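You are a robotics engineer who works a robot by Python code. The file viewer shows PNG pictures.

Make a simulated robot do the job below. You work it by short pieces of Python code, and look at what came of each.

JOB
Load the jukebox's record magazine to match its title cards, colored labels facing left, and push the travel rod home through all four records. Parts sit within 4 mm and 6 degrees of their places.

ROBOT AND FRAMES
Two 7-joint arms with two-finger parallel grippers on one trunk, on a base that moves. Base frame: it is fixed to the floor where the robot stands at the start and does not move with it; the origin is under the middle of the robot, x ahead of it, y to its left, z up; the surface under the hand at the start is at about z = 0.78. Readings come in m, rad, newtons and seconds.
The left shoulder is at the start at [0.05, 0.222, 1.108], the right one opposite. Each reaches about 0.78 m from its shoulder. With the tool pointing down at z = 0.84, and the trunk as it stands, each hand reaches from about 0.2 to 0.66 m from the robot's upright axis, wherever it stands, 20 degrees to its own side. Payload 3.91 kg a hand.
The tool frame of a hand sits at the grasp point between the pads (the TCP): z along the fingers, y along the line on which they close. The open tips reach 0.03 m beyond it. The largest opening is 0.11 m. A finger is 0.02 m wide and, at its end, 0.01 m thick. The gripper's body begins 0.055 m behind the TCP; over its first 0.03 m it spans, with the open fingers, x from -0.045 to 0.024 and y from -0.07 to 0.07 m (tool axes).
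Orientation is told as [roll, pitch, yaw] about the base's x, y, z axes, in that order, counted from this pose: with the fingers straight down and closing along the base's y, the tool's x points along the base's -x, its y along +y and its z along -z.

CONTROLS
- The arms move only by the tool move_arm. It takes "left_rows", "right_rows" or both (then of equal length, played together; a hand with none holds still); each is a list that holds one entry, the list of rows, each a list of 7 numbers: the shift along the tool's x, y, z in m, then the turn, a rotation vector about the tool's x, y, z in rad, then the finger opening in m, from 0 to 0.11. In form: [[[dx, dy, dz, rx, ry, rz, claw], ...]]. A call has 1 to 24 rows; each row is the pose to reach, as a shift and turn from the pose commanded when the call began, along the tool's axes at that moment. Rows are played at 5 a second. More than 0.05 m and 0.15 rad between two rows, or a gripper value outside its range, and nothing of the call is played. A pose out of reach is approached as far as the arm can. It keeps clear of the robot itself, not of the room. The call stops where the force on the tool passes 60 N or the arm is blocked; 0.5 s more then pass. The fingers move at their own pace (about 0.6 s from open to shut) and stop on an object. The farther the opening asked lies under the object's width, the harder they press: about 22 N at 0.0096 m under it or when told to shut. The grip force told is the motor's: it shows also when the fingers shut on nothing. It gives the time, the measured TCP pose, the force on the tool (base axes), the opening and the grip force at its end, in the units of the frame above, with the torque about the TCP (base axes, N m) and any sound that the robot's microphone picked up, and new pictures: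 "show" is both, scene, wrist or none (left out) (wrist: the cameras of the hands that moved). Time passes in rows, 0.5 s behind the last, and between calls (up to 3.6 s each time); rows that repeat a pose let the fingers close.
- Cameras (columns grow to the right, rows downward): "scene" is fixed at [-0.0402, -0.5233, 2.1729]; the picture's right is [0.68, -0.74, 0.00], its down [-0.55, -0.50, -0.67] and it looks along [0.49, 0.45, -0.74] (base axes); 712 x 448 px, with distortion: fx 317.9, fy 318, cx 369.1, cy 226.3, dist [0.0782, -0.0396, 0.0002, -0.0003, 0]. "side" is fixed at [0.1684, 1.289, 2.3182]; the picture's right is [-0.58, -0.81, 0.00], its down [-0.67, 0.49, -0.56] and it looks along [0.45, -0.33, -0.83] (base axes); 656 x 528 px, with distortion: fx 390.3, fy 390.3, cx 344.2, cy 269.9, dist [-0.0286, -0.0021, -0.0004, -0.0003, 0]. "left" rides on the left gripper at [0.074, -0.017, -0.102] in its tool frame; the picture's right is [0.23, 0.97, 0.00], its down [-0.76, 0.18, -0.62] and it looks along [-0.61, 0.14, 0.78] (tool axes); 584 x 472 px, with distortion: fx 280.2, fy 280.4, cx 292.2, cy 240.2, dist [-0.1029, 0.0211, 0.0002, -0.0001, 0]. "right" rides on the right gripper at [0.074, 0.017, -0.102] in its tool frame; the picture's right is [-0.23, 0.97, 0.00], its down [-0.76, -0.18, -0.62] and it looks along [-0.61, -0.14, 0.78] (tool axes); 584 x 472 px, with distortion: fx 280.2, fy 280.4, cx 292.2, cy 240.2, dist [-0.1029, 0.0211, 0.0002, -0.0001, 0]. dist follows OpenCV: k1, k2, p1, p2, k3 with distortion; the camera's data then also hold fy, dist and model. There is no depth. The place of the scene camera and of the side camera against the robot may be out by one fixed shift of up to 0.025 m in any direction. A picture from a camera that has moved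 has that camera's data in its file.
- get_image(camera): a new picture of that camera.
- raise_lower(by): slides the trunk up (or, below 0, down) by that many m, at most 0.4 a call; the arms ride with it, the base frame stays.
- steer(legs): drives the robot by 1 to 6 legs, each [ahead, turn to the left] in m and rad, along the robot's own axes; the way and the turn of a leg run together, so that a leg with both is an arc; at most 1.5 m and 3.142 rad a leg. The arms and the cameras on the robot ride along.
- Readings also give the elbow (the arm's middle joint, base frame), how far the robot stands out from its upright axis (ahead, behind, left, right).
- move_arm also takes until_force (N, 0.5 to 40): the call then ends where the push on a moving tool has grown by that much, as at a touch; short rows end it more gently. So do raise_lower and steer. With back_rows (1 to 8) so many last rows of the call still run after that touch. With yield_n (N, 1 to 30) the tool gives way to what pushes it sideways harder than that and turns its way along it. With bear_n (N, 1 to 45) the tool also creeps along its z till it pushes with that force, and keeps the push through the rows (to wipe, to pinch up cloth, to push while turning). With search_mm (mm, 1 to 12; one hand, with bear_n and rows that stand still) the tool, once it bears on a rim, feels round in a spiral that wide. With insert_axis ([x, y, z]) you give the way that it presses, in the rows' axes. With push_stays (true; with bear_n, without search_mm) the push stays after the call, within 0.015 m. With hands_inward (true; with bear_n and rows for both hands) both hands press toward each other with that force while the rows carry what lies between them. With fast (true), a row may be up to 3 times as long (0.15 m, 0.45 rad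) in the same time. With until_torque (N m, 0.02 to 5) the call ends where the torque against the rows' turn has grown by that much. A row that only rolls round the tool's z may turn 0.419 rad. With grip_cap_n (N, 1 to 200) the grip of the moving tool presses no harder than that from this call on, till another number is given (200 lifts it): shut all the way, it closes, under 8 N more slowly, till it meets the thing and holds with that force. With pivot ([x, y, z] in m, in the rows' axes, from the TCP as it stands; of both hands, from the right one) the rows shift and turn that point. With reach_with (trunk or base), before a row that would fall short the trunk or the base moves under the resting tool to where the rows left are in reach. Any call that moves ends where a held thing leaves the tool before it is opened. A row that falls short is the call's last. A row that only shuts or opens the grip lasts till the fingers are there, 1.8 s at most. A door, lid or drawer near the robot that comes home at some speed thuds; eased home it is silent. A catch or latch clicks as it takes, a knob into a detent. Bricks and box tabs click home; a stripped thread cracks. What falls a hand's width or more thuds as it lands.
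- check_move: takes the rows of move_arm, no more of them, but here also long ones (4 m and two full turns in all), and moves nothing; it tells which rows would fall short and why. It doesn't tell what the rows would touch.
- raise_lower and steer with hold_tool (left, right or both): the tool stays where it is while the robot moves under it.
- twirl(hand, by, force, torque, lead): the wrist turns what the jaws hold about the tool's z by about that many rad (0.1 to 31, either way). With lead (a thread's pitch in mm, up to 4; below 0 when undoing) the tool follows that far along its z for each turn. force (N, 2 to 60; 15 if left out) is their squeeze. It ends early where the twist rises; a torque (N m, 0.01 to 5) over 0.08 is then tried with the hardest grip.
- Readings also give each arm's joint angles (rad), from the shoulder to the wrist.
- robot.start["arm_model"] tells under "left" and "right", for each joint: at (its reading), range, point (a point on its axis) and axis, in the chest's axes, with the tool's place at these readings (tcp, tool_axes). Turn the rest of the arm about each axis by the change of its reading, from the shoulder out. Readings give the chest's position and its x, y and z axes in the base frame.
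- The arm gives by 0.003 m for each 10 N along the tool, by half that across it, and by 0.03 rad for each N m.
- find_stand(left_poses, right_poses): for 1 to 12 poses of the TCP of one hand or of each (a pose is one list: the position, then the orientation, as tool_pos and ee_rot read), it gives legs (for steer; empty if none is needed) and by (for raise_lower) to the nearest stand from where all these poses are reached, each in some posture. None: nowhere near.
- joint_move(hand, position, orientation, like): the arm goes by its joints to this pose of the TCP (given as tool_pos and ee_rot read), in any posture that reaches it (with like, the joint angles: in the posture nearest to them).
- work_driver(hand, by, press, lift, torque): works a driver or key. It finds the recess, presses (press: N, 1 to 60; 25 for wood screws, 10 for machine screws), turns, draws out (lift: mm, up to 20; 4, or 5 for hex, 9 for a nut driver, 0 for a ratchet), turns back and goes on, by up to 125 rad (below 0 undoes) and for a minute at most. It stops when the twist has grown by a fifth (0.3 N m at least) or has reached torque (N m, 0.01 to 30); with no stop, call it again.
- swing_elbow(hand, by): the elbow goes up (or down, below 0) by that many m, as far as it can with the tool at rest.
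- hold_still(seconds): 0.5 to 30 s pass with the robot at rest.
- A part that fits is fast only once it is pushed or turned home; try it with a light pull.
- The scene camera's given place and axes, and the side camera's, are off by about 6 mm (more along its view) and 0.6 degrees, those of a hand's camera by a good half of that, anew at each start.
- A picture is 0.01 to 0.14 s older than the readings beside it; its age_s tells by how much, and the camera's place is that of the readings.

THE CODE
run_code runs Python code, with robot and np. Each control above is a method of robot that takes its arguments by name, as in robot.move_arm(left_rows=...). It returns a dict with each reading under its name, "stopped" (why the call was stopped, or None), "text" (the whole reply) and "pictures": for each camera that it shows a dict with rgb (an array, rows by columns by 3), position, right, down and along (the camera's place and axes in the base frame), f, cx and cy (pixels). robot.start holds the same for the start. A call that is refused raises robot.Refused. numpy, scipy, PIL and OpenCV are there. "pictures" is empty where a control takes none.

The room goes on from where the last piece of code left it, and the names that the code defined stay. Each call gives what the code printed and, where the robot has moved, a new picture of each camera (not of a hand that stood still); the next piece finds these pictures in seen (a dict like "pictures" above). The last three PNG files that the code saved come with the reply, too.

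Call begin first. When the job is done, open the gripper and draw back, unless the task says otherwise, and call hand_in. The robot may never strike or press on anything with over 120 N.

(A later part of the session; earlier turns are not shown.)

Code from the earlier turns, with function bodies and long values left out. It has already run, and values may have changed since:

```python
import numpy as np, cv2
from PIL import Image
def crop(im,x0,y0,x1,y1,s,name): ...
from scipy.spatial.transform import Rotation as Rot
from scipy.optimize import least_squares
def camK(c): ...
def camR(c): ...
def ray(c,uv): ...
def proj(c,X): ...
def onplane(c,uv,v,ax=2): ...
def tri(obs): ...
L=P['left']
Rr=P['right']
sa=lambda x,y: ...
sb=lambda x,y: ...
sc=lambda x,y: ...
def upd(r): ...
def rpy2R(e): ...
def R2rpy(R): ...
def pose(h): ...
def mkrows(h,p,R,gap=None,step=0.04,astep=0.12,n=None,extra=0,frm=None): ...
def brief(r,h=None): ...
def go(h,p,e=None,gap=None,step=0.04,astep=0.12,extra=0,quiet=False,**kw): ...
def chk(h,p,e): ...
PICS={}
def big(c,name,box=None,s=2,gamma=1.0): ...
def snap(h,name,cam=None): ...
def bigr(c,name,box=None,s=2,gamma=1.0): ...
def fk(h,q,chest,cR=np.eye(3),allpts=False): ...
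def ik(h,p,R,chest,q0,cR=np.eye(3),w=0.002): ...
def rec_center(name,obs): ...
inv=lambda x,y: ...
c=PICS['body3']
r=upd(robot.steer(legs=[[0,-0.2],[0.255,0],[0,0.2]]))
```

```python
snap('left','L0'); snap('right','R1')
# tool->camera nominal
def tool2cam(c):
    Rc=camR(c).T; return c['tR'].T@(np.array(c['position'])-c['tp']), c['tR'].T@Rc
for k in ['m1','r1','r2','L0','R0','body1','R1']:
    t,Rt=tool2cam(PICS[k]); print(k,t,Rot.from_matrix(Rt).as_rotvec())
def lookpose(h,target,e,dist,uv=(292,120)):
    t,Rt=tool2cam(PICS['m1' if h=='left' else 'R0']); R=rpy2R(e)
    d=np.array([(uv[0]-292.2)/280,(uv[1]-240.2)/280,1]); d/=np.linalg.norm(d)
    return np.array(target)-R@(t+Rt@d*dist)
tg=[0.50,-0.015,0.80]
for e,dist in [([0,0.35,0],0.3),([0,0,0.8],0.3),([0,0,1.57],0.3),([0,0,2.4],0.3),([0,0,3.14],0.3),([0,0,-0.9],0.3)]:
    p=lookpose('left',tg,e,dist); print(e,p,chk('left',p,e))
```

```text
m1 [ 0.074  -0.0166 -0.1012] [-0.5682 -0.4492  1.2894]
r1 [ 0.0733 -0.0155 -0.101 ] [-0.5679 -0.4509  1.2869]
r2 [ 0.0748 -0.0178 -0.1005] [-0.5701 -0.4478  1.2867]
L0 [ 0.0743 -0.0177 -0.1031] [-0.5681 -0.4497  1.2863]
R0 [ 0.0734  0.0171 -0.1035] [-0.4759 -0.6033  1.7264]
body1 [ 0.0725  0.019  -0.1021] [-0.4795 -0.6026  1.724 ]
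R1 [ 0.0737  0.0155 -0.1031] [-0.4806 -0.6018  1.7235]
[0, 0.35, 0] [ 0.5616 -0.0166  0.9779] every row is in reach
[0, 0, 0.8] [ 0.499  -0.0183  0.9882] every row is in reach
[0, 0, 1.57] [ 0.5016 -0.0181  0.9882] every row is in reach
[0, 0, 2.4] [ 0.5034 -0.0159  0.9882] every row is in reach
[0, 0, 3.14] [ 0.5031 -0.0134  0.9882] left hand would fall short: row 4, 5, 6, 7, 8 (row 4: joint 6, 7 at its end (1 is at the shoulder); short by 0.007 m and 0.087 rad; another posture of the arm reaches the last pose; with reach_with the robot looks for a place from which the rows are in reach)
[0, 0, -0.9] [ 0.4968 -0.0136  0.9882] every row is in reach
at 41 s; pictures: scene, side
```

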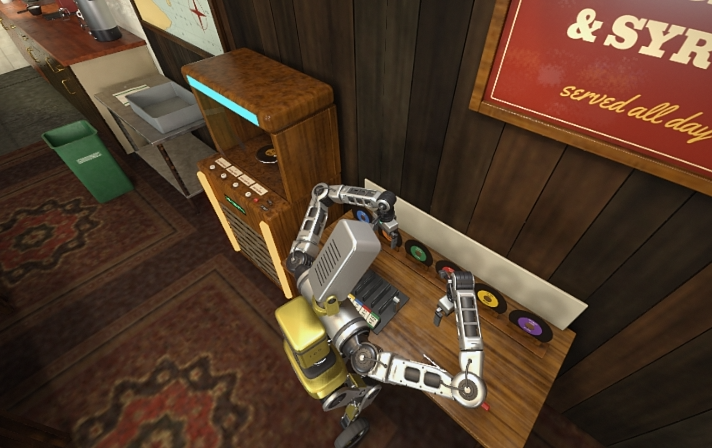

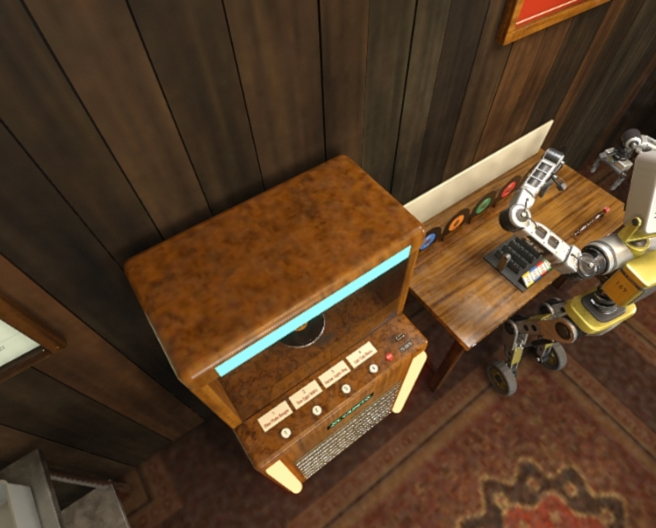

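```python
views=[([0,0,-0.9],0.30,[0.52,-0.015,0.80]),([0,0.35,0],0.3,[0.50,-0.015,0.80]),([0,0,0.8],0.3,[0.51,-0.015,0.80]),([0,0,1.57],0.3,[0.51,-0.015,0.80]),([0,0,2.4],0.3,[0.52,-0.015,0.80]),([0,0,3.14],0.3,[0.53,-0.015,0.80])]
ims=[]
for i,(e,dist,tg) in enumerate(views):
    p=lookpose('left',tg,e,dist); r=go('left',p,e,extra=3)
    if r['stopped']: break
    c=snap('left',f'c{i}'); ims.append(np.asarray(c['rgb'])[:320])
Image.fromarray(np.vstack([np.hstack(ims[i:i+2]) for i in range(0,6,2)])).save('a.png')
```

```text
left pos [ 0.5172 -0.0113  0.9874] rpy [ 0.002 -0.001 -0.904] F [-0.3, -0.3, 0.1] T [-0.01, -0.02, 0.0] gap 0.1099 gf 0.0 q [1.747, 0.611, -1.684, 2.327, -1.477, 1.464, -2.143] elb [0.5891, 0.2666, 1.207]
   stopped: None | base [0.2231, -0.0466, -0.203] chest [0.2204, -0.0449, 1.1655] t 42.6 {}
left pos [ 0.5618 -0.0193  0.9783] rpy [0.002 0.353 0.005] F [0.1, -0.8, -0.5] T [0.01, 0.0, 0.03] gap 0.1099 gf 0.0 q [1.686, 0.62, -1.721, 1.946, -1.159, 1.485, -1.658] elb [0.5909, 0.2694, 1.1858]
   stopped: None | base [0.2231, -0.0466, -0.203] chest [0.2204, -0.0456, 1.1615] t 45.1 {}
left pos [ 0.5092 -0.0166  0.9888] rpy [-0.004  0.     0.799] F [-0.8, 0.2, 0.1] T [-0.01, -0.02, -0.03] gap 0.1099 gf 0.1 q [1.892, 0.569, -1.799, 2.339, -1.412, 1.346, -0.422] elb [0.5862, 0.2554, 1.2388]
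   stopped: None | base [0.2231, -0.0466, -0.203] chest [0.22, -0.0448, 1.1603] t 47.4 {}
left pos [ 0.5111 -0.017   0.9885] rpy [0.    0.001 1.573] F [-0.5, -0.2, 1.2] T [-0.02, -0.01, 0.0] gap 0.1099 gf 0.0 q [1.911, 0.555, -1.836, 2.325, -1.414, 1.316, 0.34] elb [0.588, 0.251, 1.2471]
   stopped: None | base [0.2231, -0.0466, -0.203] chest [0.2199, -0.0444, 1.165] t 49.5 {}
left pos [ 0.5235 -0.0177  0.988 ] rpy [0.002 0.001 2.399] F [0.0, 0.5, -0.2] T [0.01, -0.01, -0.01] gap 0.1099 gf 0.1 q [1.955, 0.559, -1.899, 2.293, -1.396, 1.272, 1.112] elb [0.5812, 0.2513, 1.2593]
   stopped: None | base [0.2231, -0.0466, -0.203] chest [0.2208, -0.0444, 1.1668] t 51.6 {}
left pos [ 0.5335 -0.0136  0.9881] rpy [-0.001  0.    -3.14 ] F [-0.1, -0.4, -0.2] T [-0.01, 0.0, 0.03] gap 0.1099 gf 0.0 q [2.002, 0.569, -1.946, 2.276, -1.372, 1.243, 1.806] elb [0.578, 0.2572, 1.2664]
   stopped: None | base [0.2231, -0.0466, -0.203] chest [0.2195, -0.0446, 1.1646] t 53.7 {}
at 54 s; pictures: scene, left, side, a.png
```

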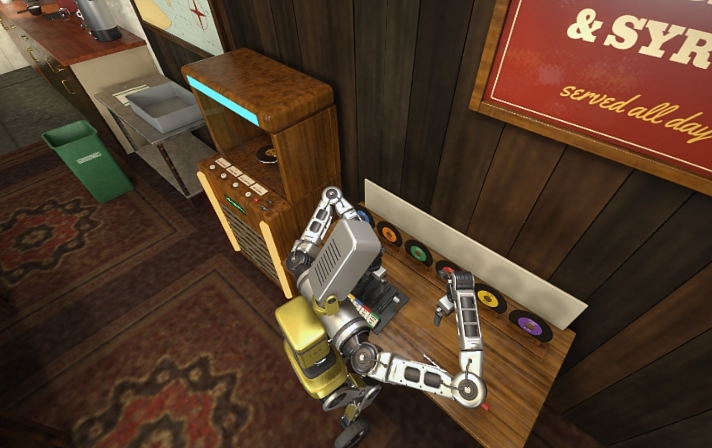

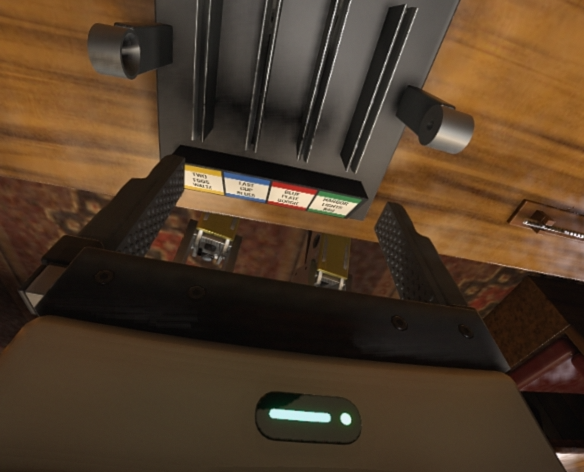

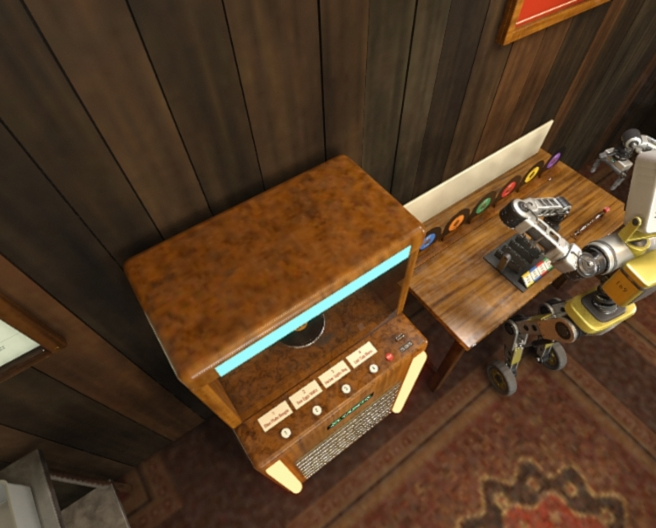

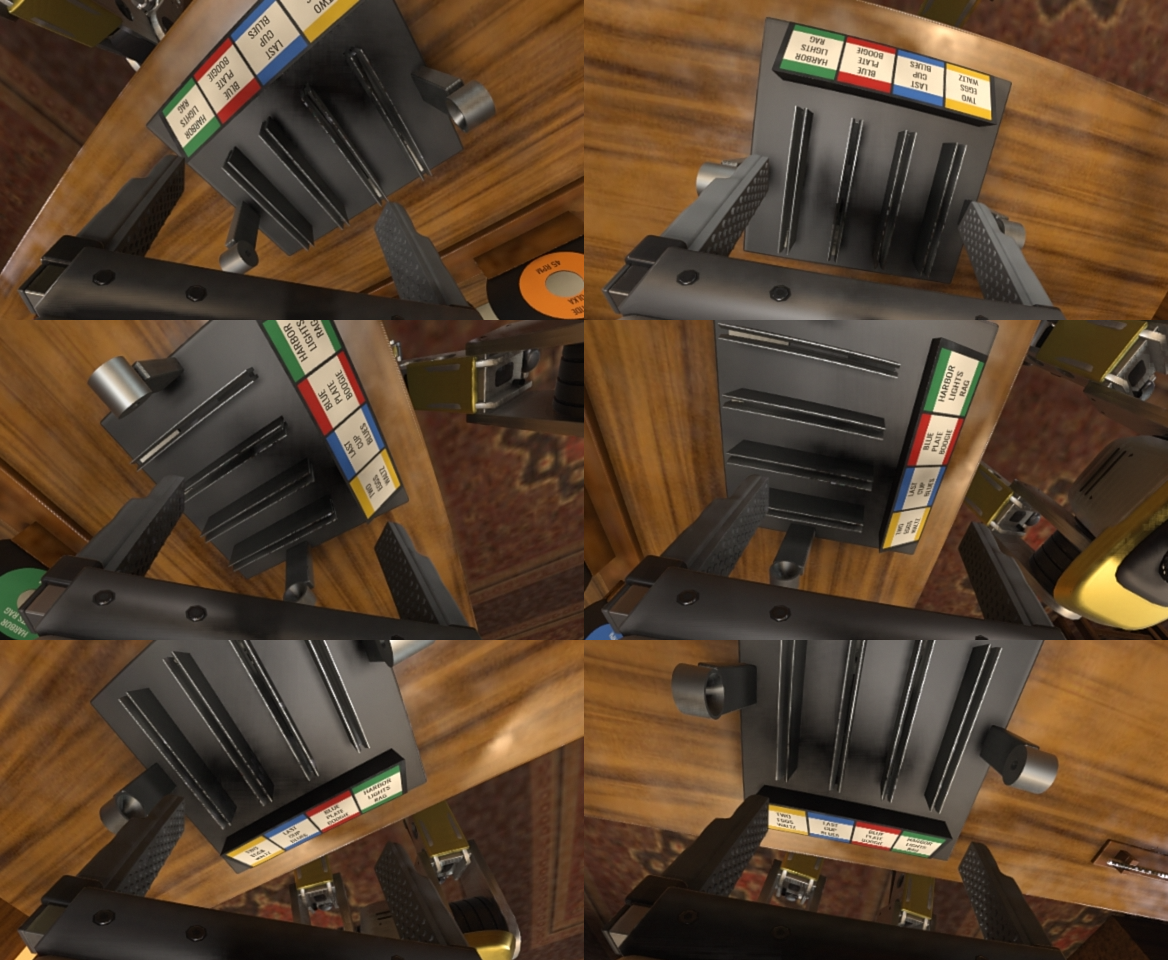

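```python
Lc=dict(L); Lc['hand']='left'; Lc['tp']=np.array(robot.start['left_tool_pos']);Lc['tR']=rpy2R(robot.start['left_ee_rot']); PICS['Ls']=Lc
Rc_=dict(Rr); Rc_['hand']='right'; Rc_['tp']=np.array(robot.start['right_tool_pos']);Rc_['tR']=rpy2R(robot.start['right_ee_rot']); PICS['Rs']=Rc_
cs=[]
for a,b in [((212,24),sc(197,140)),((197,68),sc(163,316)),((408,76),sc(795,262)),((406,122),sc(764,432))]:
    X,e=tri([(PICS['c1'],a),(L,b)]); print(X,e); cs.append(X)
cs=np.array(cs); pc=cs.mean(0); ey=(cs[2]+cs[3]-cs[0]-cs[1]); ey/=np.linalg.norm(ey); ex=(cs[1]+cs[3]-cs[0]-cs[2]); ex-=ey*(ex@ey); ex/=np.linalg.norm(ex); print(pc,ex,ey)
def rectify(c,o,eu,ev,W,H,res,interp=cv2.INTER_CUBIC):
    u,v=np.meshgrid((np.arange(W)-(W-1)/2)*res,(np.arange(H)-(H-1)/2)*res)
    X=o+u[...,None]*eu+v[...,None]*ev
    uv=proj(c,X.reshape(-1,3)).reshape(H,W,2).astype(np.float32)
    Xc=(X.reshape(-1,3)-c['position'])@camR(c).T
    bad=((Xc[:,2]<0.01)|(np.hypot(Xc[:,0],Xc[:,1])>1.7*Xc[:,2])).reshape(H,W); uv[bad]=-100
    return cv2.remap(np.asarray(c['rgb']),uv[...,0],uv[...,1],interp)
names=['Ls','m1','c0','c1','c2','c3','c4','c5','Rs','R0']
ims=[rectify(PICS[n],pc,-ey,-ex,600,170,0.0004) for n in names]
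Image.fromarray(np.vstack([np.hstack(ims[i:i+2]) for i in range(0,10,2)])).save('a.png')
```

```text
[ 0.4281 -0.1115  0.7976] [0.0003, 0.0003]
[ 0.4756 -0.1107  0.8306] [0.0008, 0.0008]
[0.4263 0.0859 0.7998] [0.0013, 0.0013]
[0.4755 0.0861 0.8273] [0.0005, 0.0005]
[ 0.4514 -0.0125  0.8138] [0.848  0.0056 0.53  ] [-0.0048  1.     -0.0029]
at 54 s; pictures: a.png
```

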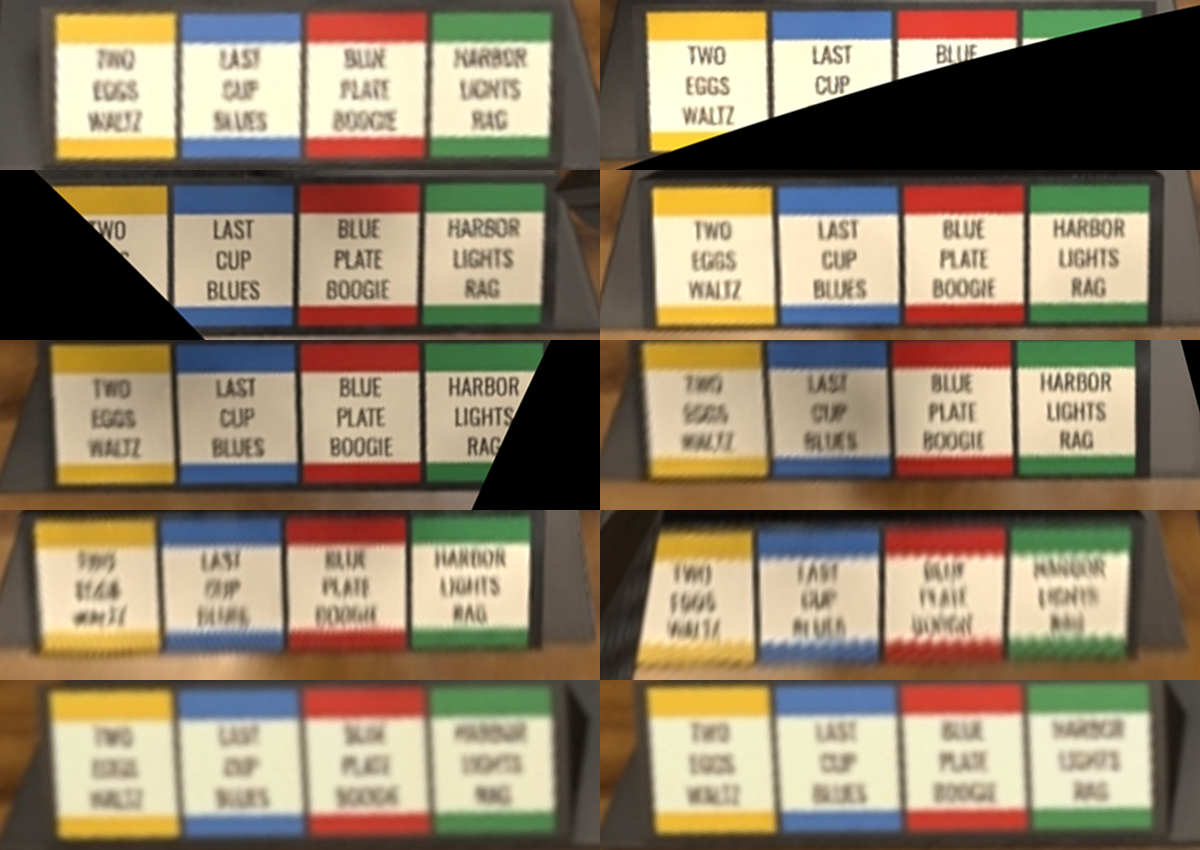

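```python
go('left',[0.58,0.0,1.08],[0,0,1.57],quiet=True)
ims=[]
for i,(p,e) in enumerate([([0.70,-0.10,1.06],[0,-0.3,0.9]),([0.72,0.16,1.06],[0,-0.3,0.9]),([0.72,0.3,1.06],[0,-0.3,-0.6]),([0.70,0.08,1.04],[0,-0.5,-0.6])]):
    t=chk('left',p,e); print(t)
    if not t.startswith('every'): continue
    r=go('left',p,e,extra=3)
    c=snap('left',f'd{i}'); ims.append(np.asarray(c['rgb'])[:320])
while len(ims)<4: ims.append(ims[0]*0)
Image.fromarray(np.vstack([np.hstack(ims[i:i+2]) for i in range(0,4,2)])).save('a.png')
```

```text
every row is in reach
left pos [ 0.6993 -0.0987  1.0606] rpy [-0.005 -0.3    0.901] F [-0.2, 0.6, -0.8] T [0.0, -0.01, -0.01] gap 0.1099 gf 0.0 q [1.913, 0.168, -1.773, 1.41, -1.443, 1.684, -0.852] elb [0.5955, 0.1379, 1.2594]
   stopped: None | base [0.2231, -0.0466, -0.203] chest [0.2202, -0.0453, 1.1629] t 59.0 {}
every row is in reach
left pos [0.7193 0.1614 1.0613] rpy [-0.006 -0.3    0.904] F [-0.6, -0.5, -0.1] T [0.01, 0.0, -0.02] gap 0.1099 gf 0.1 q [2.004, 0.969, -1.855, 1.861, -1.599, 1.681, -1.201] elb [0.5258, 0.36, 1.2345]
   stopped: None | base [0.2231, -0.0466, -0.203] chest [0.2197, -0.0453, 1.1637] t 61.1 {}
left hand would fall short: row 8 (row 8: joint 7 at its end (1 is at the shoulder); short by 0.016 m and 0.157 rad; another posture of the arm reaches the last pose; with reach_with the robot looks for a place from which the rows are in reach)
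every row is in reach
left pos [0.7013 0.0782 1.0384] rpy [ 0.002 -0.494 -0.603] F [-0.2, -0.1, -0.2] T [-0.01, -0.03, 0.01] gap 0.1099 gf 0.2 q [1.93, 1.115, -1.829, 2.131, -1.702, 1.143, -2.48] elb [0.5, 0.3873, 1.2108]
   stopped: None | base [0.2231, -0.0466, -0.203] chest [0.2193, -0.0445, 1.1637] t 64.4 {}
at 64 s; pictures: scene, left, side, a.png
```

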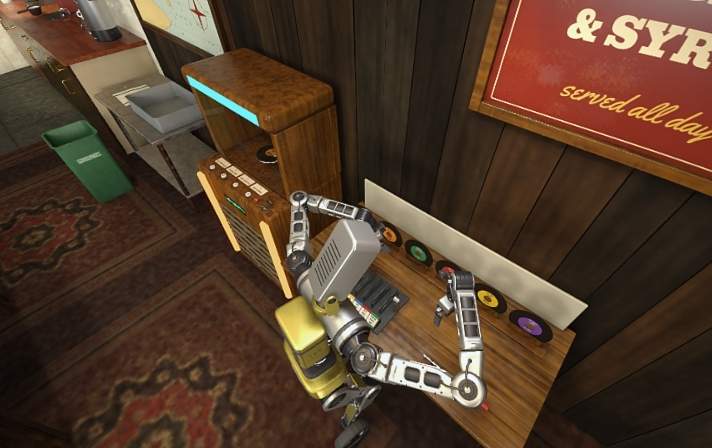

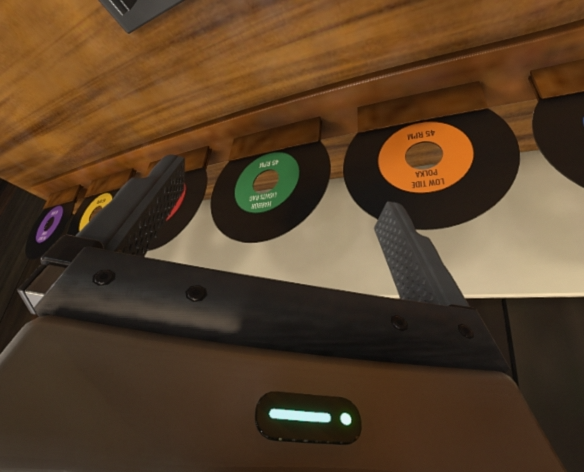

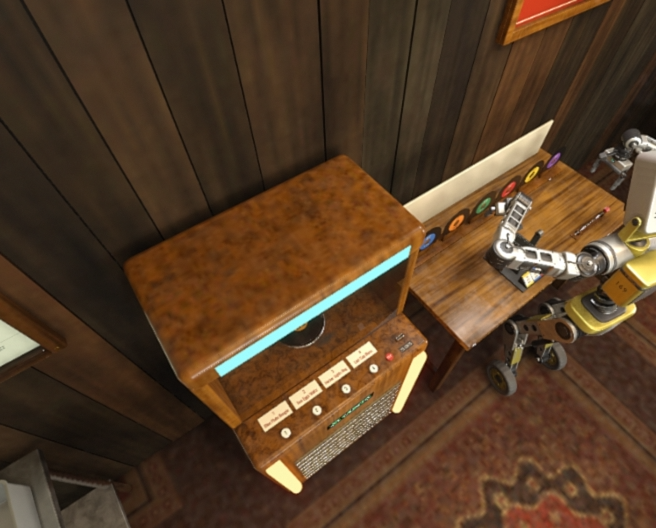

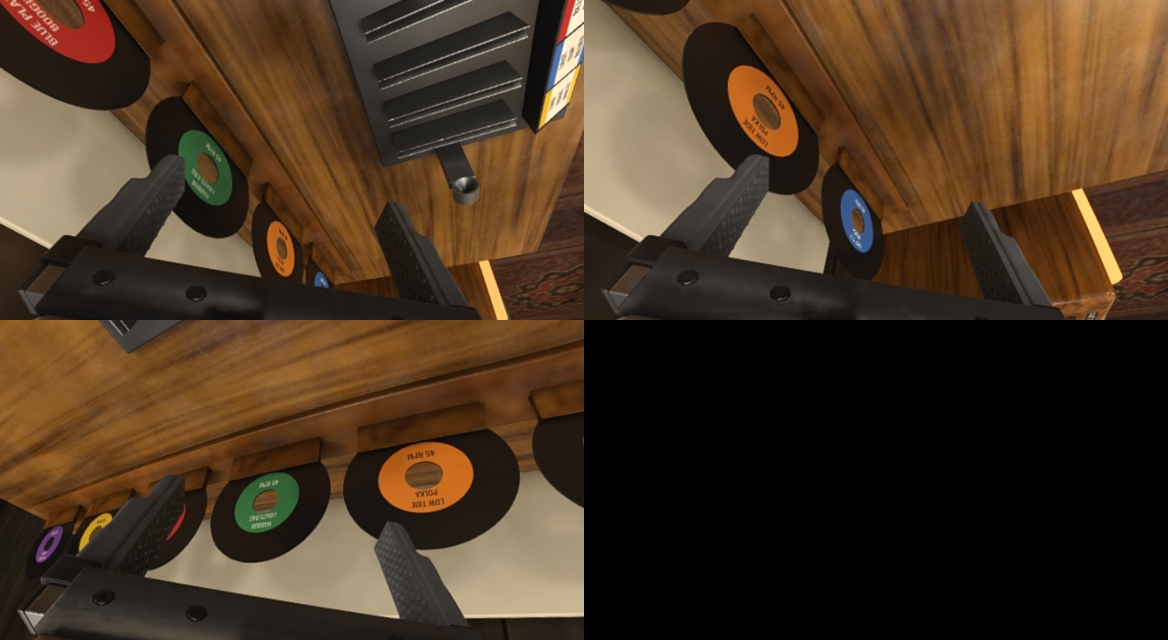

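```python
MASK={}
m=np.ones((472,584),np.uint8); cv2.fillPoly(m,[np.array([(0,472),(0,290),(50,235),(80,228),(122,175),(143,172),(160,150),(190,152),(190,195),(155,252),(390,290),(370,228),(385,196),(408,200),(420,230),(438,240),(480,305),(520,370),(584,472)])],0); MASK['left']=m
m=np.ones((472,584),np.uint8); cv2.fillPoly(m,[np.array([(0,472),(0,440),(45,370),(95,305),(135,243),(155,232),(165,205),(190,200),(204,232),(188,296),(425,258),(386,195),(386,155),(413,155),(430,178),(448,180),(505,245),(532,260),(540,330),(584,375),(584,472)])],0); MASK['right']=m
CAL={'left':np.zeros(6),'right':np.zeros(6)}
def corr(c,x=None):
    x=CAL[c['hand']] if x is None else x
    Rc=camR(c).T  # cam->base
    d=dict(c); d['position']=np.array(c['position'])+Rc@x[:3]; Rn=Rc@Rot.from_rotvec(x[3:]).as_matrix()
    d['right'],d['down'],d['along']=Rn[:,0],Rn[:,1],Rn[:,2]; return d
def visible(c,X):
    X=np.atleast_2d(X); Xc=(X-c['position'])@camR(c).T; uv=proj(c,X)
    ok=(Xc[:,2]>0.02)&(np.hypot(Xc[:,0],Xc[:,1])<1.7*Xc[:,2])&(uv[:,0]>2)&(uv[:,0]<581)&(uv[:,1]>2)&(uv[:,1]<469)
    ii=np.clip(uv.round().astype(int),0,[583,471]); return ok&(MASK[c['hand']][ii[:,1],ii[:,0]]>0)
REC={'blue':[0.854,0.340,0.882],'orange':[0.856,0.150,0.882],'green':[0.858,-0.0416,0.882],'red':[0.860,-0.231,0.882],'yellow':[0.862,-0.421,0.882],'purple':[0.864,-0.611,0.882]}
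from scipy.ndimage import map_coordinates, gaussian_filter1d
def sample(c,X,im=None):
    im=np.asarray(c['rgb']).astype(float) if im is None else im
    sh=X.shape[:-1]; uv=proj(c,X.reshape(-1,3))
    return np.stack([map_coordinates(im[...,k],[uv[:,1],uv[:,0]],order=1,mode='nearest') for k in range(3)],-1).reshape(*sh,3)
def label_fit(c,C,eu=np.array([0,1.,0]),ev=np.array([0,0,1.]),r0=0.045):
    C=np.array(C,float); a=np.linspace(0,2*np.pi,90,endpoint=False); dirs=np.cos(a)[:,None]*eu+np.sin(a)[:,None]*ev
    for w in [0.02,0.006]:
        rr=r0+np.linspace(-w,w,81); X=C+dirs[:,None]*rr[None,:,None]
        ok=visible(c,X[:,0])&visible(c,X[:,-1])&visible(c,X[:,40])&(np.sin(a)>-0.85)
        if ok.sum()<50: return None
        I=sample(c,X); s=I.max(-1)-I.min(-1) 
        s=gaussian_filter1d(I.max(-1)+ (s if w>0.01 else 0),3,axis=1); g=-np.gradient(s,axis=1); 
        if w>0.01: g*= (np.roll(I.max(-1),-8,1)<70)+0.05
        j=g.argmax(1); rad=rr[j]; pts=np.c_[np.cos(a)*rad,np.sin(a)*rad][ok]
        f=least_squares(lambda x:np.hypot(*(pts-x[:2]).T)-x[2],[0,0,r0],loss='cauchy',f_scale=0.0007)
        C=C+f.x[0]*eu+f.x[1]*ev; r0=f.x[2]
    return C,r0,np.median(np.abs(f.fun))
def label_obs(n):
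    c=corr(PICS[n]); o={}
    for k,C in REC.items():
        if np.linalg.norm(np.array(C)-c['position'])>0.62: continue
        f=label_fit(c,C)
        if f and f[2]<0.0008 and 0.042<f[1]<0.049: o[k]=proj(c,f[0])[0]; print(n,k,f[0],round(f[1],4),round(f[2],4))
    return o
ref=rectify(PICS['c1'],pc,-ey,-ex,700,270,0.0004)
PP={}
for i,u in enumerate([108,226,349,473,594]):
    for j,v in enumerate([95,185]): PP[f'p{i}{j}']=(u,v)
def panel_obs(n):
    c=corr(PICS[n]); im=rectify(c,pc,-ey,-ex,700,270,0.0004); o={}
    for k,(u,v) in PP.items():
        u0=u-(4 if k[1]=='0' else 40);u1=u+(4 if k[1]=='4' else 40); 
        if k[1]=='0': u0=u-10
        if k[1]=='4': u1=u+10
        v0,v1=(v-32,v+32) if k[2]=='0' else (v-32,v+24)
        T=cv2.GaussianBlur(ref,(0,0),1.5)[v0:v1,u0:u1]; s=35
        M=cv2.matchTemplate(im[v0-s:v1+s,u0-s:u1+s],T,cv2.TM_CCOEFF_NORMED); _,mx,_,(x,y)=cv2.minMaxLoc(M)
        if mx<0.88 or min(x,y)==0 or max(x,y)==2*s: continue
        dx=0.5*(M[y,x-1]-M[y,x+1])/(M[y,x-1]-2*M[y,x]+M[y,x+1]);dy=0.5*(M[y-1,x]-M[y+1,x])/(M[y-1,x]-2*M[y,x]+M[y+1,x])
        f=lambda uu,vv: pc-ey*(uu-349.5)*0.0004-ex*(vv-134.5)*0.0004
        ox,oy=x-s+dx,y-s+dy
        if not visible(c,np.array([f(a+ox,b+oy) for a in (u0,u1) for b in (v0,v1)])).all(): continue
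        o[k]=proj(c,f(u+ox,v+oy))[0]
    return o
OBS={}
for n in PICS:
    OBS[n]={**label_obs(n),**panel_obs(n)}; print(n,list(OBS[n]))
```

```text
m1 ['p00', 'p10']
r1 blue [0.854  0.3413 0.8814] 0.0477 0.0001
r1 orange [0.856  0.1496 0.881 ] 0.0475 0.0001
r1 ['blue', 'orange']
r2 orange [0.856  0.1504 0.8808] 0.048 0.0001
r2 green [ 0.858  -0.0419  0.8805] 0.0477 0.0001
r2 red [ 0.86   -0.2339  0.8803] 0.0474 0.0002
r2 yellow [ 0.862  -0.4257  0.8798] 0.0472 0.0003
r2 ['orange', 'green', 'red', 'yellow']
R0 ['p00', 'p01', 'p10', 'p11', 'p20', 'p21', 'p30', 'p31', 'p40', 'p41']
body1 ['p11', 'p21', 'p31']
body2 []
body3 []
L0 blue [0.854  0.3443 0.8715] 0.0488 0.0004
L0 green [ 0.858  -0.0451  0.872 ] 0.0483 0.0004
L0 ['blue', 'green']
R1 purple [ 0.864  -0.6158  0.876 ] 0.0477 0.0005
R1 ['purple']
c0 ['p10', 'p20', 'p21', 'p30', 'p31', 'p41']
c1 ['p00', 'p01', 'p10', 'p11', 'p20', 'p21', 'p30', 'p31', 'p40', 'p41']
c2 ['p00', 'p01', 'p10', 'p11', 'p20', 'p21', 'p30', 'p31']
c3 ['p00', 'p01', 'p10', 'p11', 'p20', 'p21', 'p30', 'p31', 'p40', 'p41']
code19:14: RuntimeWarning: invalid value encountered in cast
  ii=np.clip(uv.round().astype(int),0,[583,471]); return ok&(MASK[c['hand']][ii[:,1],ii[:,0]]>0)
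c4 ['p00', 'p01', 'p10', 'p11', 'p20', 'p21', 'p30', 'p31', 'p40', 'p41']
c5 ['p10', 'p11', 'p20', 'p21', 'p30', 'p31', 'p40', 'p41']
Ls ['p00', 'p01', 'p10', 'p11', 'p20', 'p21', 'p30', 'p31', 'p40', 'p41']
Rs ['p00', 'p01', 'p10', 'p11', 'p20', 'p21', 'p30', 'p31', 'p40', 'p41']
d0 green [ 0.858  -0.0372  0.8791] 0.0476 0.0002
d0 ['green', 'p00', 'p01', 'p10']
d1 blue [0.854  0.3461 0.8763] 0.0485 0.0003
d1 orange [0.856  0.1524 0.8773] 0.0481 0.0003
d1 ['blue', 'orange']
d3 orange [0.856  0.1477 0.8778] 0.0484 0.0002
d3 green [ 0.858  -0.0475  0.8767] 0.0482 0.0002
d3 ['orange', 'green']
at 64 s; pictures: none, as the robot has not moved
```

```python
def fastproj(pos,Rcb,X,c):
    Xc=(X-pos)@Rcb; x=Xc[:,0]/Xc[:,2];y=Xc[:,1]/Xc[:,2];r2=x*x+y*y;k1,k2,p1,p2,k3=c['dist']
    f=1+k1*r2+k2*r2*r2
    return np.c_[(x*f+2*p1*x*y+p2*(r2+2*x*x))*c['f']+c['cx'],(y*f+p1*(r2+2*y*y)+2*p2*x*y)*c['fy']+c['cy']]
def BA(names,sp=0.0005,sr=0.001,verbose=True):
    keys=sorted({k for n in names for k in OBS[n] if sum(k in OBS[m] for m in names)>=2})
    names=[n for n in names if any(k in keys for k in OBS[n])]
    X0=np.array([tri([(corr(PICS[n]),OBS[n][k]) for n in names if k in OBS[n]])[0] for k in keys])
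    dat=[(PICS[n],np.array(PICS[n]['position']),camR(PICS[n]).T,[keys.index(k) for k in OBS[n] if k in keys],np.array([OBS[n][k] for k in OBS[n] if k in keys])) for n in names]
    nk=len(keys);nv=len(names)
    def res(x,split=False):
        cal={'left':x[:6],'right':x[6:12]};X=x[12:12+3*nk].reshape(-1,3);V=x[12+3*nk:].reshape(-1,6);out=[]
        for (c,p,Rc,idx,uv),v in zip(dat,V):
            k=cal[c['hand']]
            out.append(((fastproj(p+Rc@k[:3]+v[:3],Rot.from_rotvec(v[3:]).as_matrix()@Rc@Rot.from_rotvec(k[3:]).as_matrix(),X[idx],c)-uv)/0.3).ravel())
        if split: return out
        pri=np.r_[(V/np.r_[[sp]*3,[sr]*3]).ravel(),x[:12]/np.tile(np.r_[[0.004]*3,[0.006]*3],2)]
        return np.r_[np.concatenate(out),pri]
    x0=np.r_[CAL['left'],CAL['right'],X0.ravel(),np.zeros(6*nv)]
    s=least_squares(res,x0,x_scale=0.001,loss='soft_l1',f_scale=2.0,max_nfev=40)
    cov=np.linalg.inv(s.jac.T@s.jac); sd=np.sqrt(np.diag(cov))
    V=s.x[12+3*nk:].reshape(-1,6)
    if verbose:
        print('left',s.x[:6],'+-',sd[:6]);print('right',s.x[6:12],'+-',sd[6:12])
        for n,o,v in zip(names,res(s.x,True),V): print(n,len(o)//2,'rms px',round(0.3*np.sqrt((o**2).mean()),2),v)
    return s.x[:6],s.x[6:12],dict(zip(keys,s.x[12:12+3*nk].reshape(-1,3))),dict(zip(names,V))
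cl,cr,PTS,VV=BA(list(OBS))
for k,v in PTS.items(): print(k,v)
```

```text
left [ 0.002   0.0013 -0.0033 -0.0034  0.0065 -0.0036] +- [0.0005 0.0008 0.0007 0.0019 0.0015 0.0013]
right [ 0.003  -0.0012 -0.0019 -0.001   0.0021  0.0007] +- [0.0009 0.0013 0.0011 0.0038 0.0019 0.0017]
m1 2 rms px 0.08 [-0.0001 -0.001  -0.0002 -0.001   0.0001  0.0001]
r1 2 rms px 0.13 [-0.0003 -0.0005 -0.0003 -0.0002  0.0005 -0.0007]
r2 2 rms px 0.07 [ 0.0003 -0.0002  0.0004  0.     -0.0006 -0.0003]
R0 10 rms px 0.08 [-0.0003 -0.0001 -0.0003 -0.0005  0.0006  0.0003]
body1 3 rms px 0.05 [-0.      0.0001  0.0001  0.0002  0.     -0.0001]
L0 2 rms px 0.12 [ 0.0001  0.0002 -0.0001  0.0003 -0.      0.0002]
c0 6 rms px 0.1 [-0.001  -0.0005 -0.0001 -0.0003  0.0008 -0.0003]
c1 10 rms px 0.07 [ 0.0003  0.0005  0.0002  0.0006 -0.0003  0.0002]
c2 8 rms px 0.06 [-0.0001  0.0003  0.0003  0.0005  0.0001  0.0001]
c3 10 rms px 0.06 [-0.0004 -0.0003 -0.0001 -0.0005  0.0004  0.0003]
c4 10 rms px 0.08 [ 0.0002 -0.0001 -0.0001 -0.0002 -0.0001  0.0001]
c5 8 rms px 0.09 [ 0.0002 -0.0002 -0.0002 -0.0002 -0.0003  0.    ]
Ls 10 rms px 0.11 [ 0.0003  0.0004  0.0002  0.0006 -0.0005  0.0002]
Rs 10 rms px 0.05 [ 0.0003  0.0003  0.0002  0.0007 -0.0006 -0.0002]
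d0 4 rms px 0.26 [ 0.0003  0.0001 -0.0002 -0.     -0.0002 -0.0007]
d1 2 rms px 0.06 [ 0.0002  0.0002  0.0002  0.0003 -0.0003  0.0001]
d3 2 rms px 0.12 [-0.      0.0005  0.0001  0.0003 -0.0001  0.0005]
blue [0.8461 0.3428 0.885 ]
green [ 0.8519 -0.0378  0.8855]
orange [0.8505 0.153  0.8843]
p00 [0.4647 0.0874 0.8275]
p01 [0.4332 0.0889 0.8042]
p10 [0.4652 0.0405 0.8269]
p11 [0.4337 0.0412 0.8042]
p20 [ 0.4657 -0.0085  0.8266]
p21 [ 0.4343 -0.0086  0.8043]
p30 [ 0.4662 -0.0581  0.8264]
p31 [ 0.4348 -0.0586  0.8042]
p40 [ 0.4667 -0.1066  0.8259]
p41 [ 0.4353 -0.1075  0.8039]
at 64 s; pictures: none, as the robot has not moved
```

```python
CAL['left']=cl;CAL['right']=cr
def cam(n):
    d=corr(PICS[n])
    if n in VV:
        v=VV[n]; d['position']=d['position']+v[:3]; Rv=Rot.from_rotvec(v[3:]).as_matrix()
        for k in ['right','down','along']: d[k]=Rv@d[k]
    return d
# mean nominal tool->cam
NOM={}
def nominal():
    for h in ['left','right']:
        T=[tool2cam(c) for c in PICS.values() if c['hand']==h]
        NOM[h]=(np.mean([t for t,_ in T],0),Rot.from_matrix([r for _,r in T]).mean().as_matrix())
        print(h,len(T),NOM[h][0],np.std([t for t,_ in T],0),NOM[h][1].T)
nominal()
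def toolcam(c):
    d=dict(c); t,Rt=NOM[c['hand']]; d['position']=t; d['right'],d['down'],d['along']=Rt[:,0],Rt[:,1],Rt[:,2]; return corr(d)
def overlay(c,name,box,s,pts=(),lines=(),gamma=0.7,ret=False):
    x0,y0,x1,y1=box
    im=(255*(np.asarray(c['rgb'])/255.)**gamma).astype(np.uint8)
    a=np.array(Image.fromarray(im[y0:y1,x0:x1]).resize(((x1-x0)*s,(y1-y0)*s),Image.BICUBIC))
    T=lambda X:((proj(c,X)-[x0,y0]+0.5)*s-0.5)
    for l in lines: cv2.polylines(a,[(T(l)*16).astype(np.int32)],False,(0,255,0),1,cv2.LINE_AA,4)
    for p in pts: cv2.circle(a,tuple((T(p)[0]*16).astype(int)),40,(255,0,0),-1,cv2.LINE_AA,4)
    if ret: return a
    Image.fromarray(a).save(name)
go('left',[0.66,0.05,1.06],[0,0,0],gap=0.0,extra=4)
c=snap('left','closedL'); tc=toolcam(c)
zs=np.linspace(-0.04,0.03,8)
overlay(tc,'a.png',(210,140,380,290),6,pts=[[0.01,0,z] for z in zs]+[[-0.01,0,0.03]])
tc=toolcam(PICS['c1'])
overlay(tc,'b.png',(90,140,470,310),4,pts=[[x,y,z] for z in [0.03,0.0] for x in (0.01,-0.01) for y in (0.055,-0.055)])
big(PICS['c1'],'c.png',(170,90,400,290),6,0.6)
```

```text
left 14 [ 0.0741 -0.0171 -0.1025] [0.0008 0.0007 0.001 ] [[ 0.2273  0.9738 -0.0002]
 [-0.7617  0.1777 -0.6231]
 [-0.6067  0.1418  0.7821]]
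right 6 [ 0.0736  0.0169 -0.1023] [0.0007 0.0013 0.0011] [[-0.228   0.9737 -0.0004]
 [-0.7614 -0.1785 -0.6232]
 [-0.6069 -0.1418  0.782 ]]
left pos [0.6598 0.0497 1.0611] rpy [ 0.    -0.001 -0.004] F [-0.9, 0.7, 0.3] T [-0.01, -0.01, 0.01] gap 0.0 gf 15.6 q [1.991, 0.798, -1.808, 1.897, -1.274, 1.545, -1.887] elb [0.5523, 0.3179, 1.2518]
   stopped: None | base [0.2231, -0.0466, -0.203] chest [0.2192, -0.0436, 1.166] t 66.7 {}
at 67 s; pictures: scene, left, side, a.png, b.png, c.png
```

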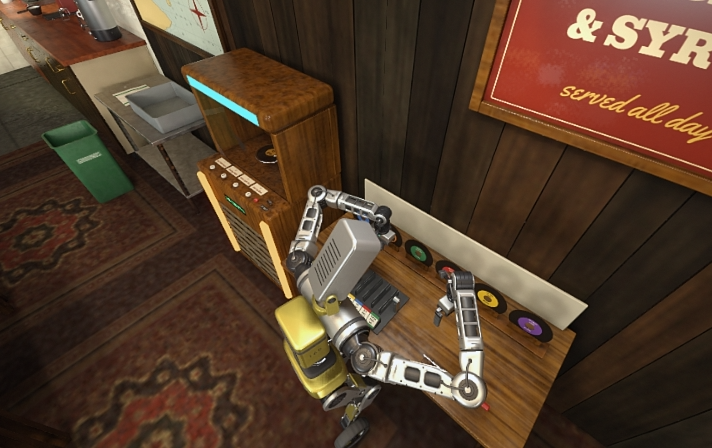

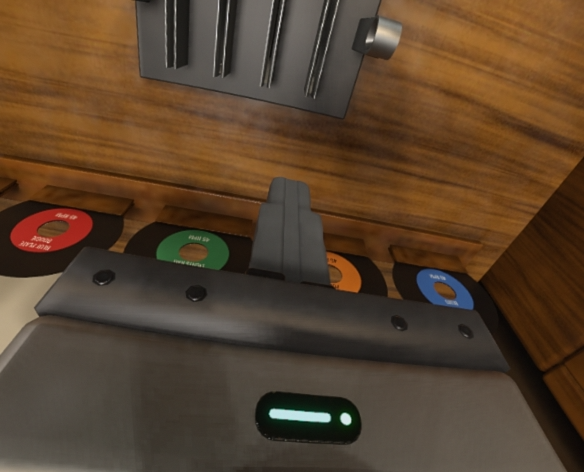

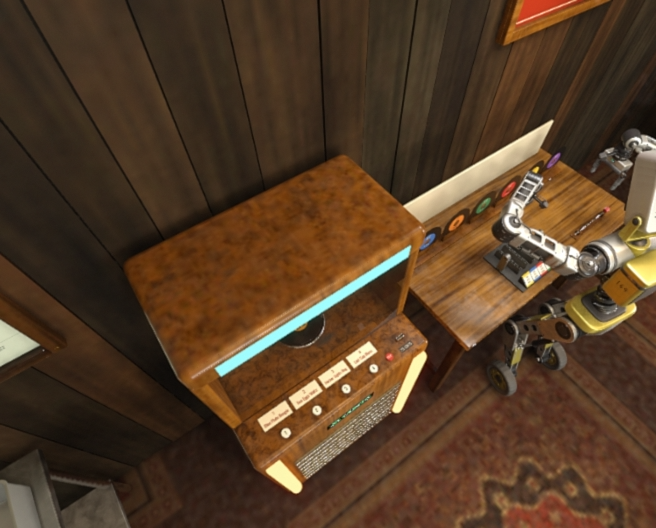

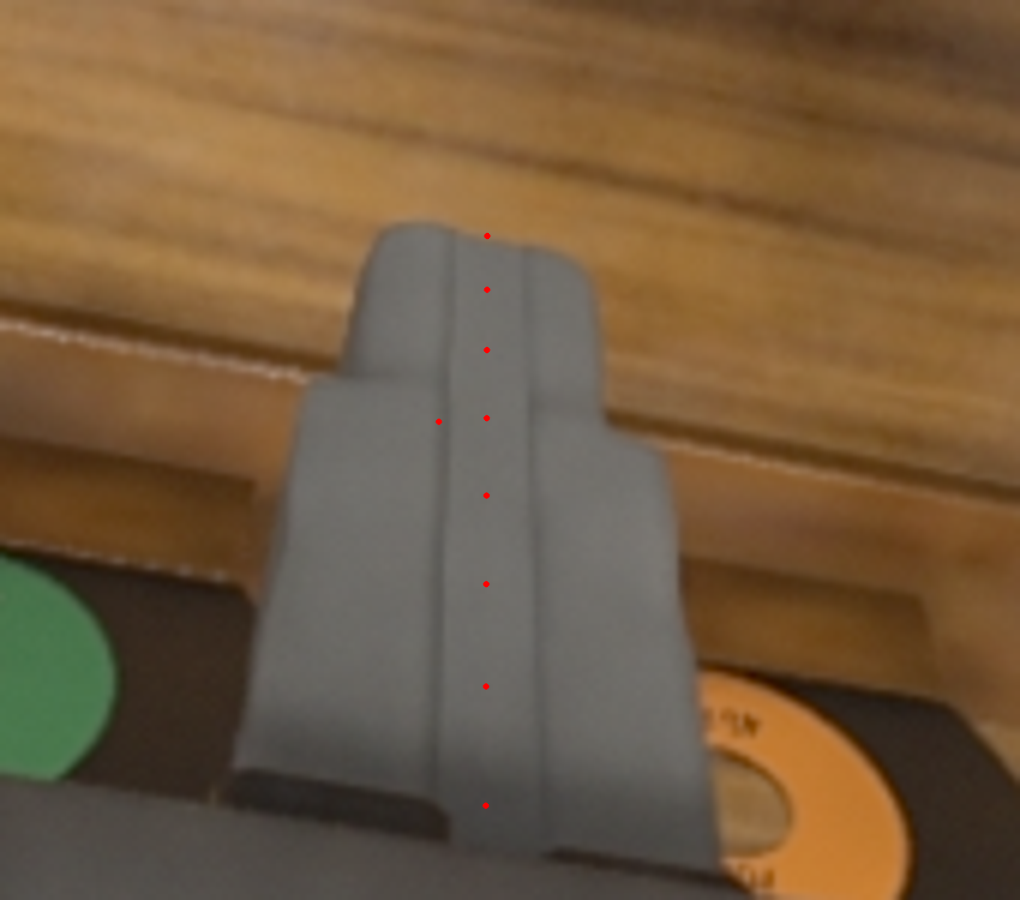

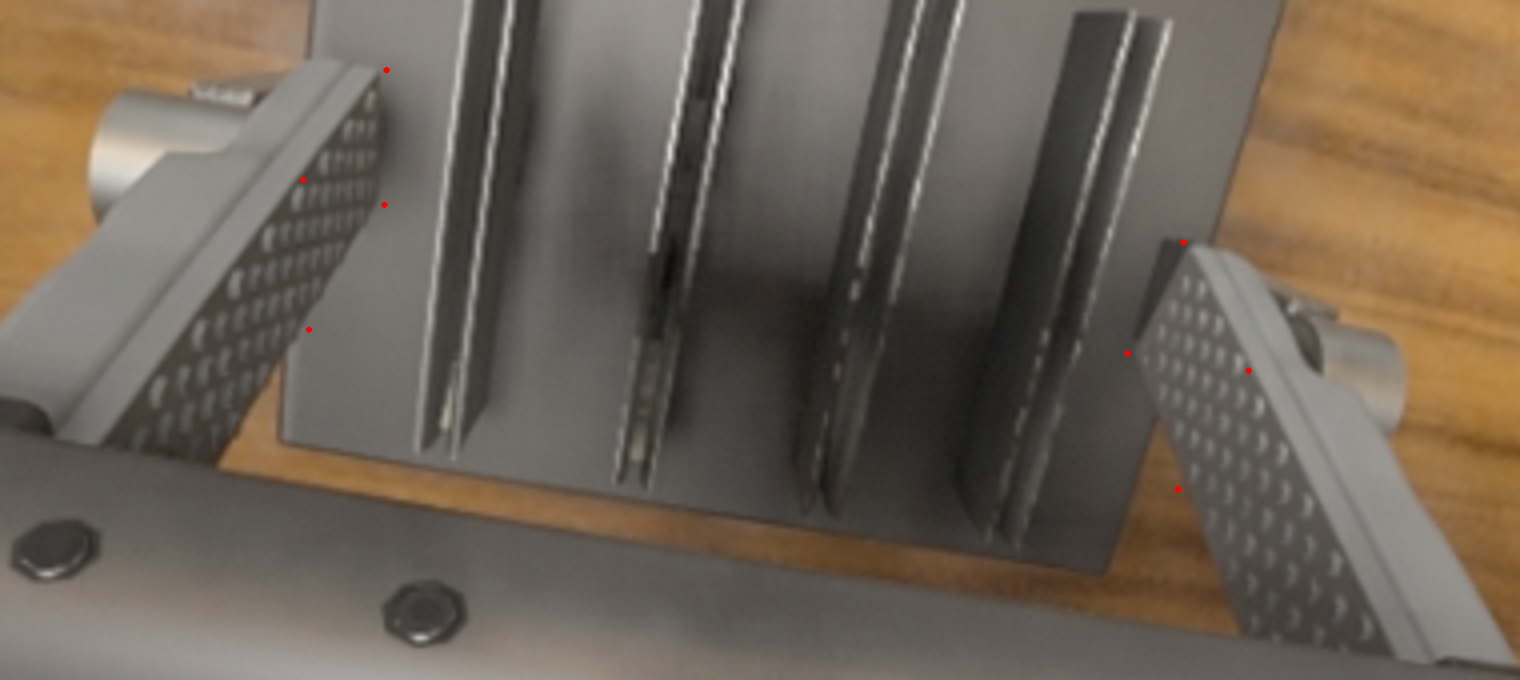

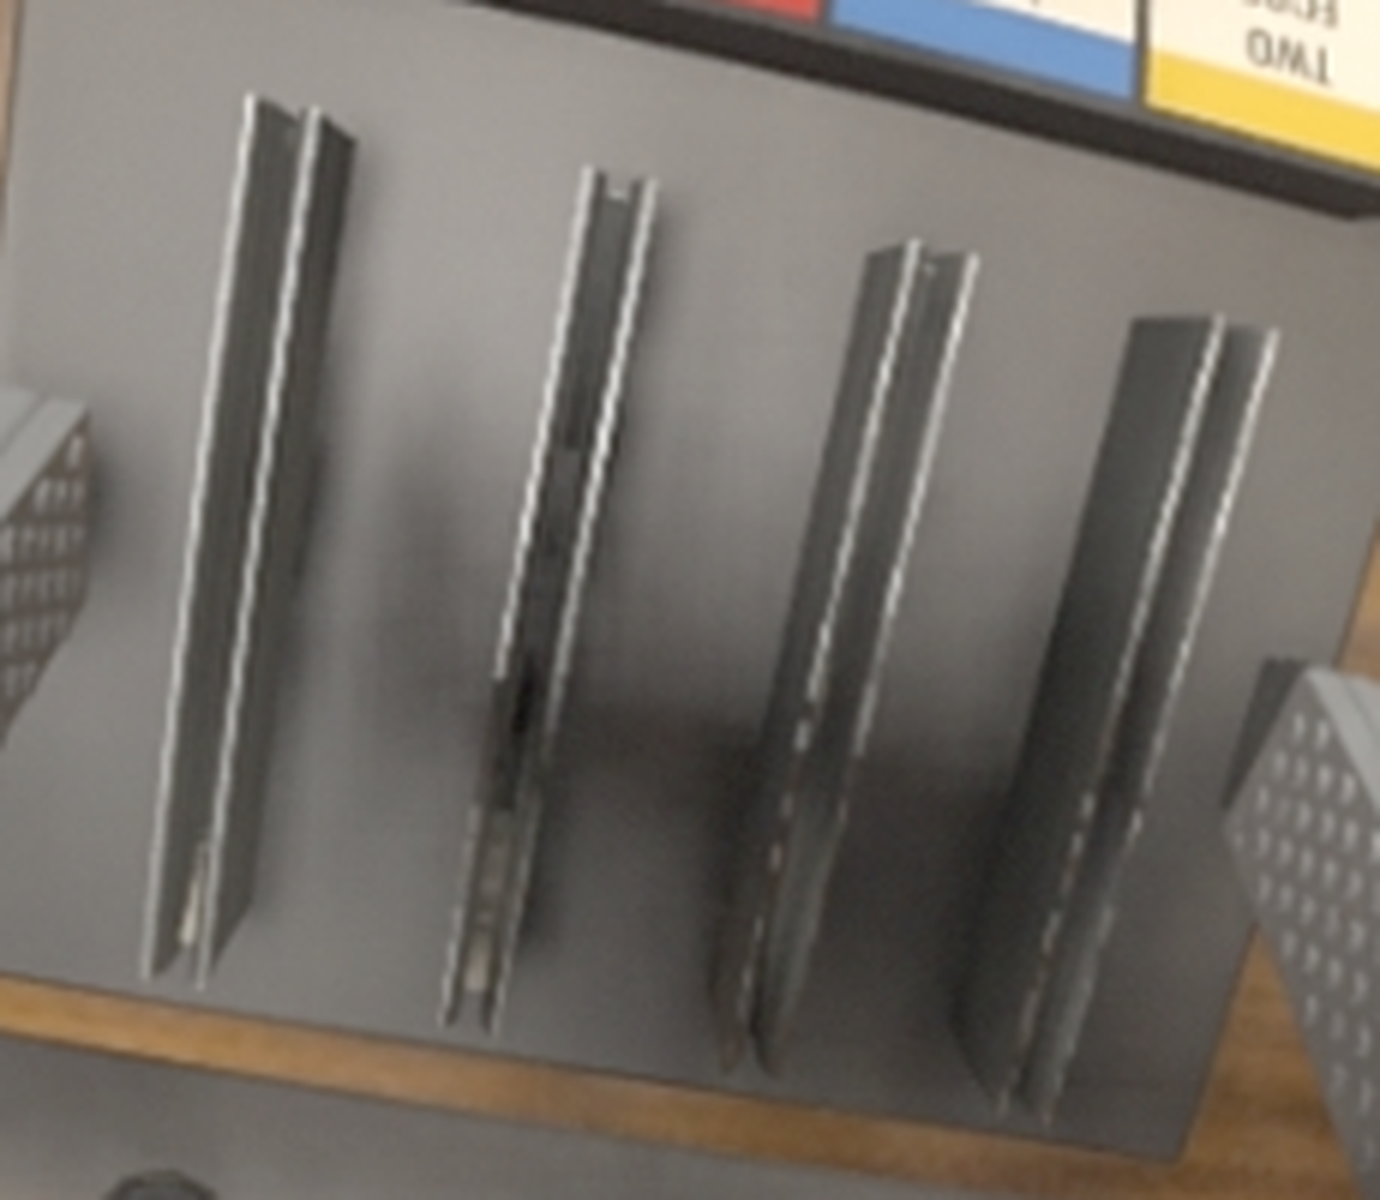

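```python
f6=lambda x,y:(170+(x+.5)/6-.5,90+(y+.5)/6-.5)
f25=lambda x,y:((x+.5)/2.5-.5,(y+.5)/2.5-.5)
print(tri([(cam('c1'),f6(251,95)),(cam('m1'),f25(490,121))]),tri([(cam('c1'),f6(1275,330)),(cam('m1'),f25(945,229))]),tri([(cam('c1'),f6(147,978)),(cam('m1'),f25(481,485))]))
zt=0.828
def ortho(n,z,cx=0.56,cy=-0.01,W=560,H=440,res=0.0004,g=0.65):
    a=rectify(cam(n),np.array([cx,cy,z]),np.array([0,-1.,0]),np.array([-1.,0,0]),W,H,res); return (255*(a/255.)**g).astype(np.uint8)
ims=[ortho(n,zt) for n in ['m1','c0','c1','c2','c3','c4']]
Image.fromarray(np.vstack([np.hstack(ims[i:i+3]) for i in range(0,6,3)])).save('a.png')
```

```text
(array([ 0.505 , -0.0888,  0.835 ]), [0.0002, 0.0002]) (array([0.5022, 0.0718, 0.8347]), [0.0002, 0.0002]) (array([ 0.6441, -0.0855,  0.8386]), [0.0002, 0.0002])
at 67 s; pictures: a.png
```

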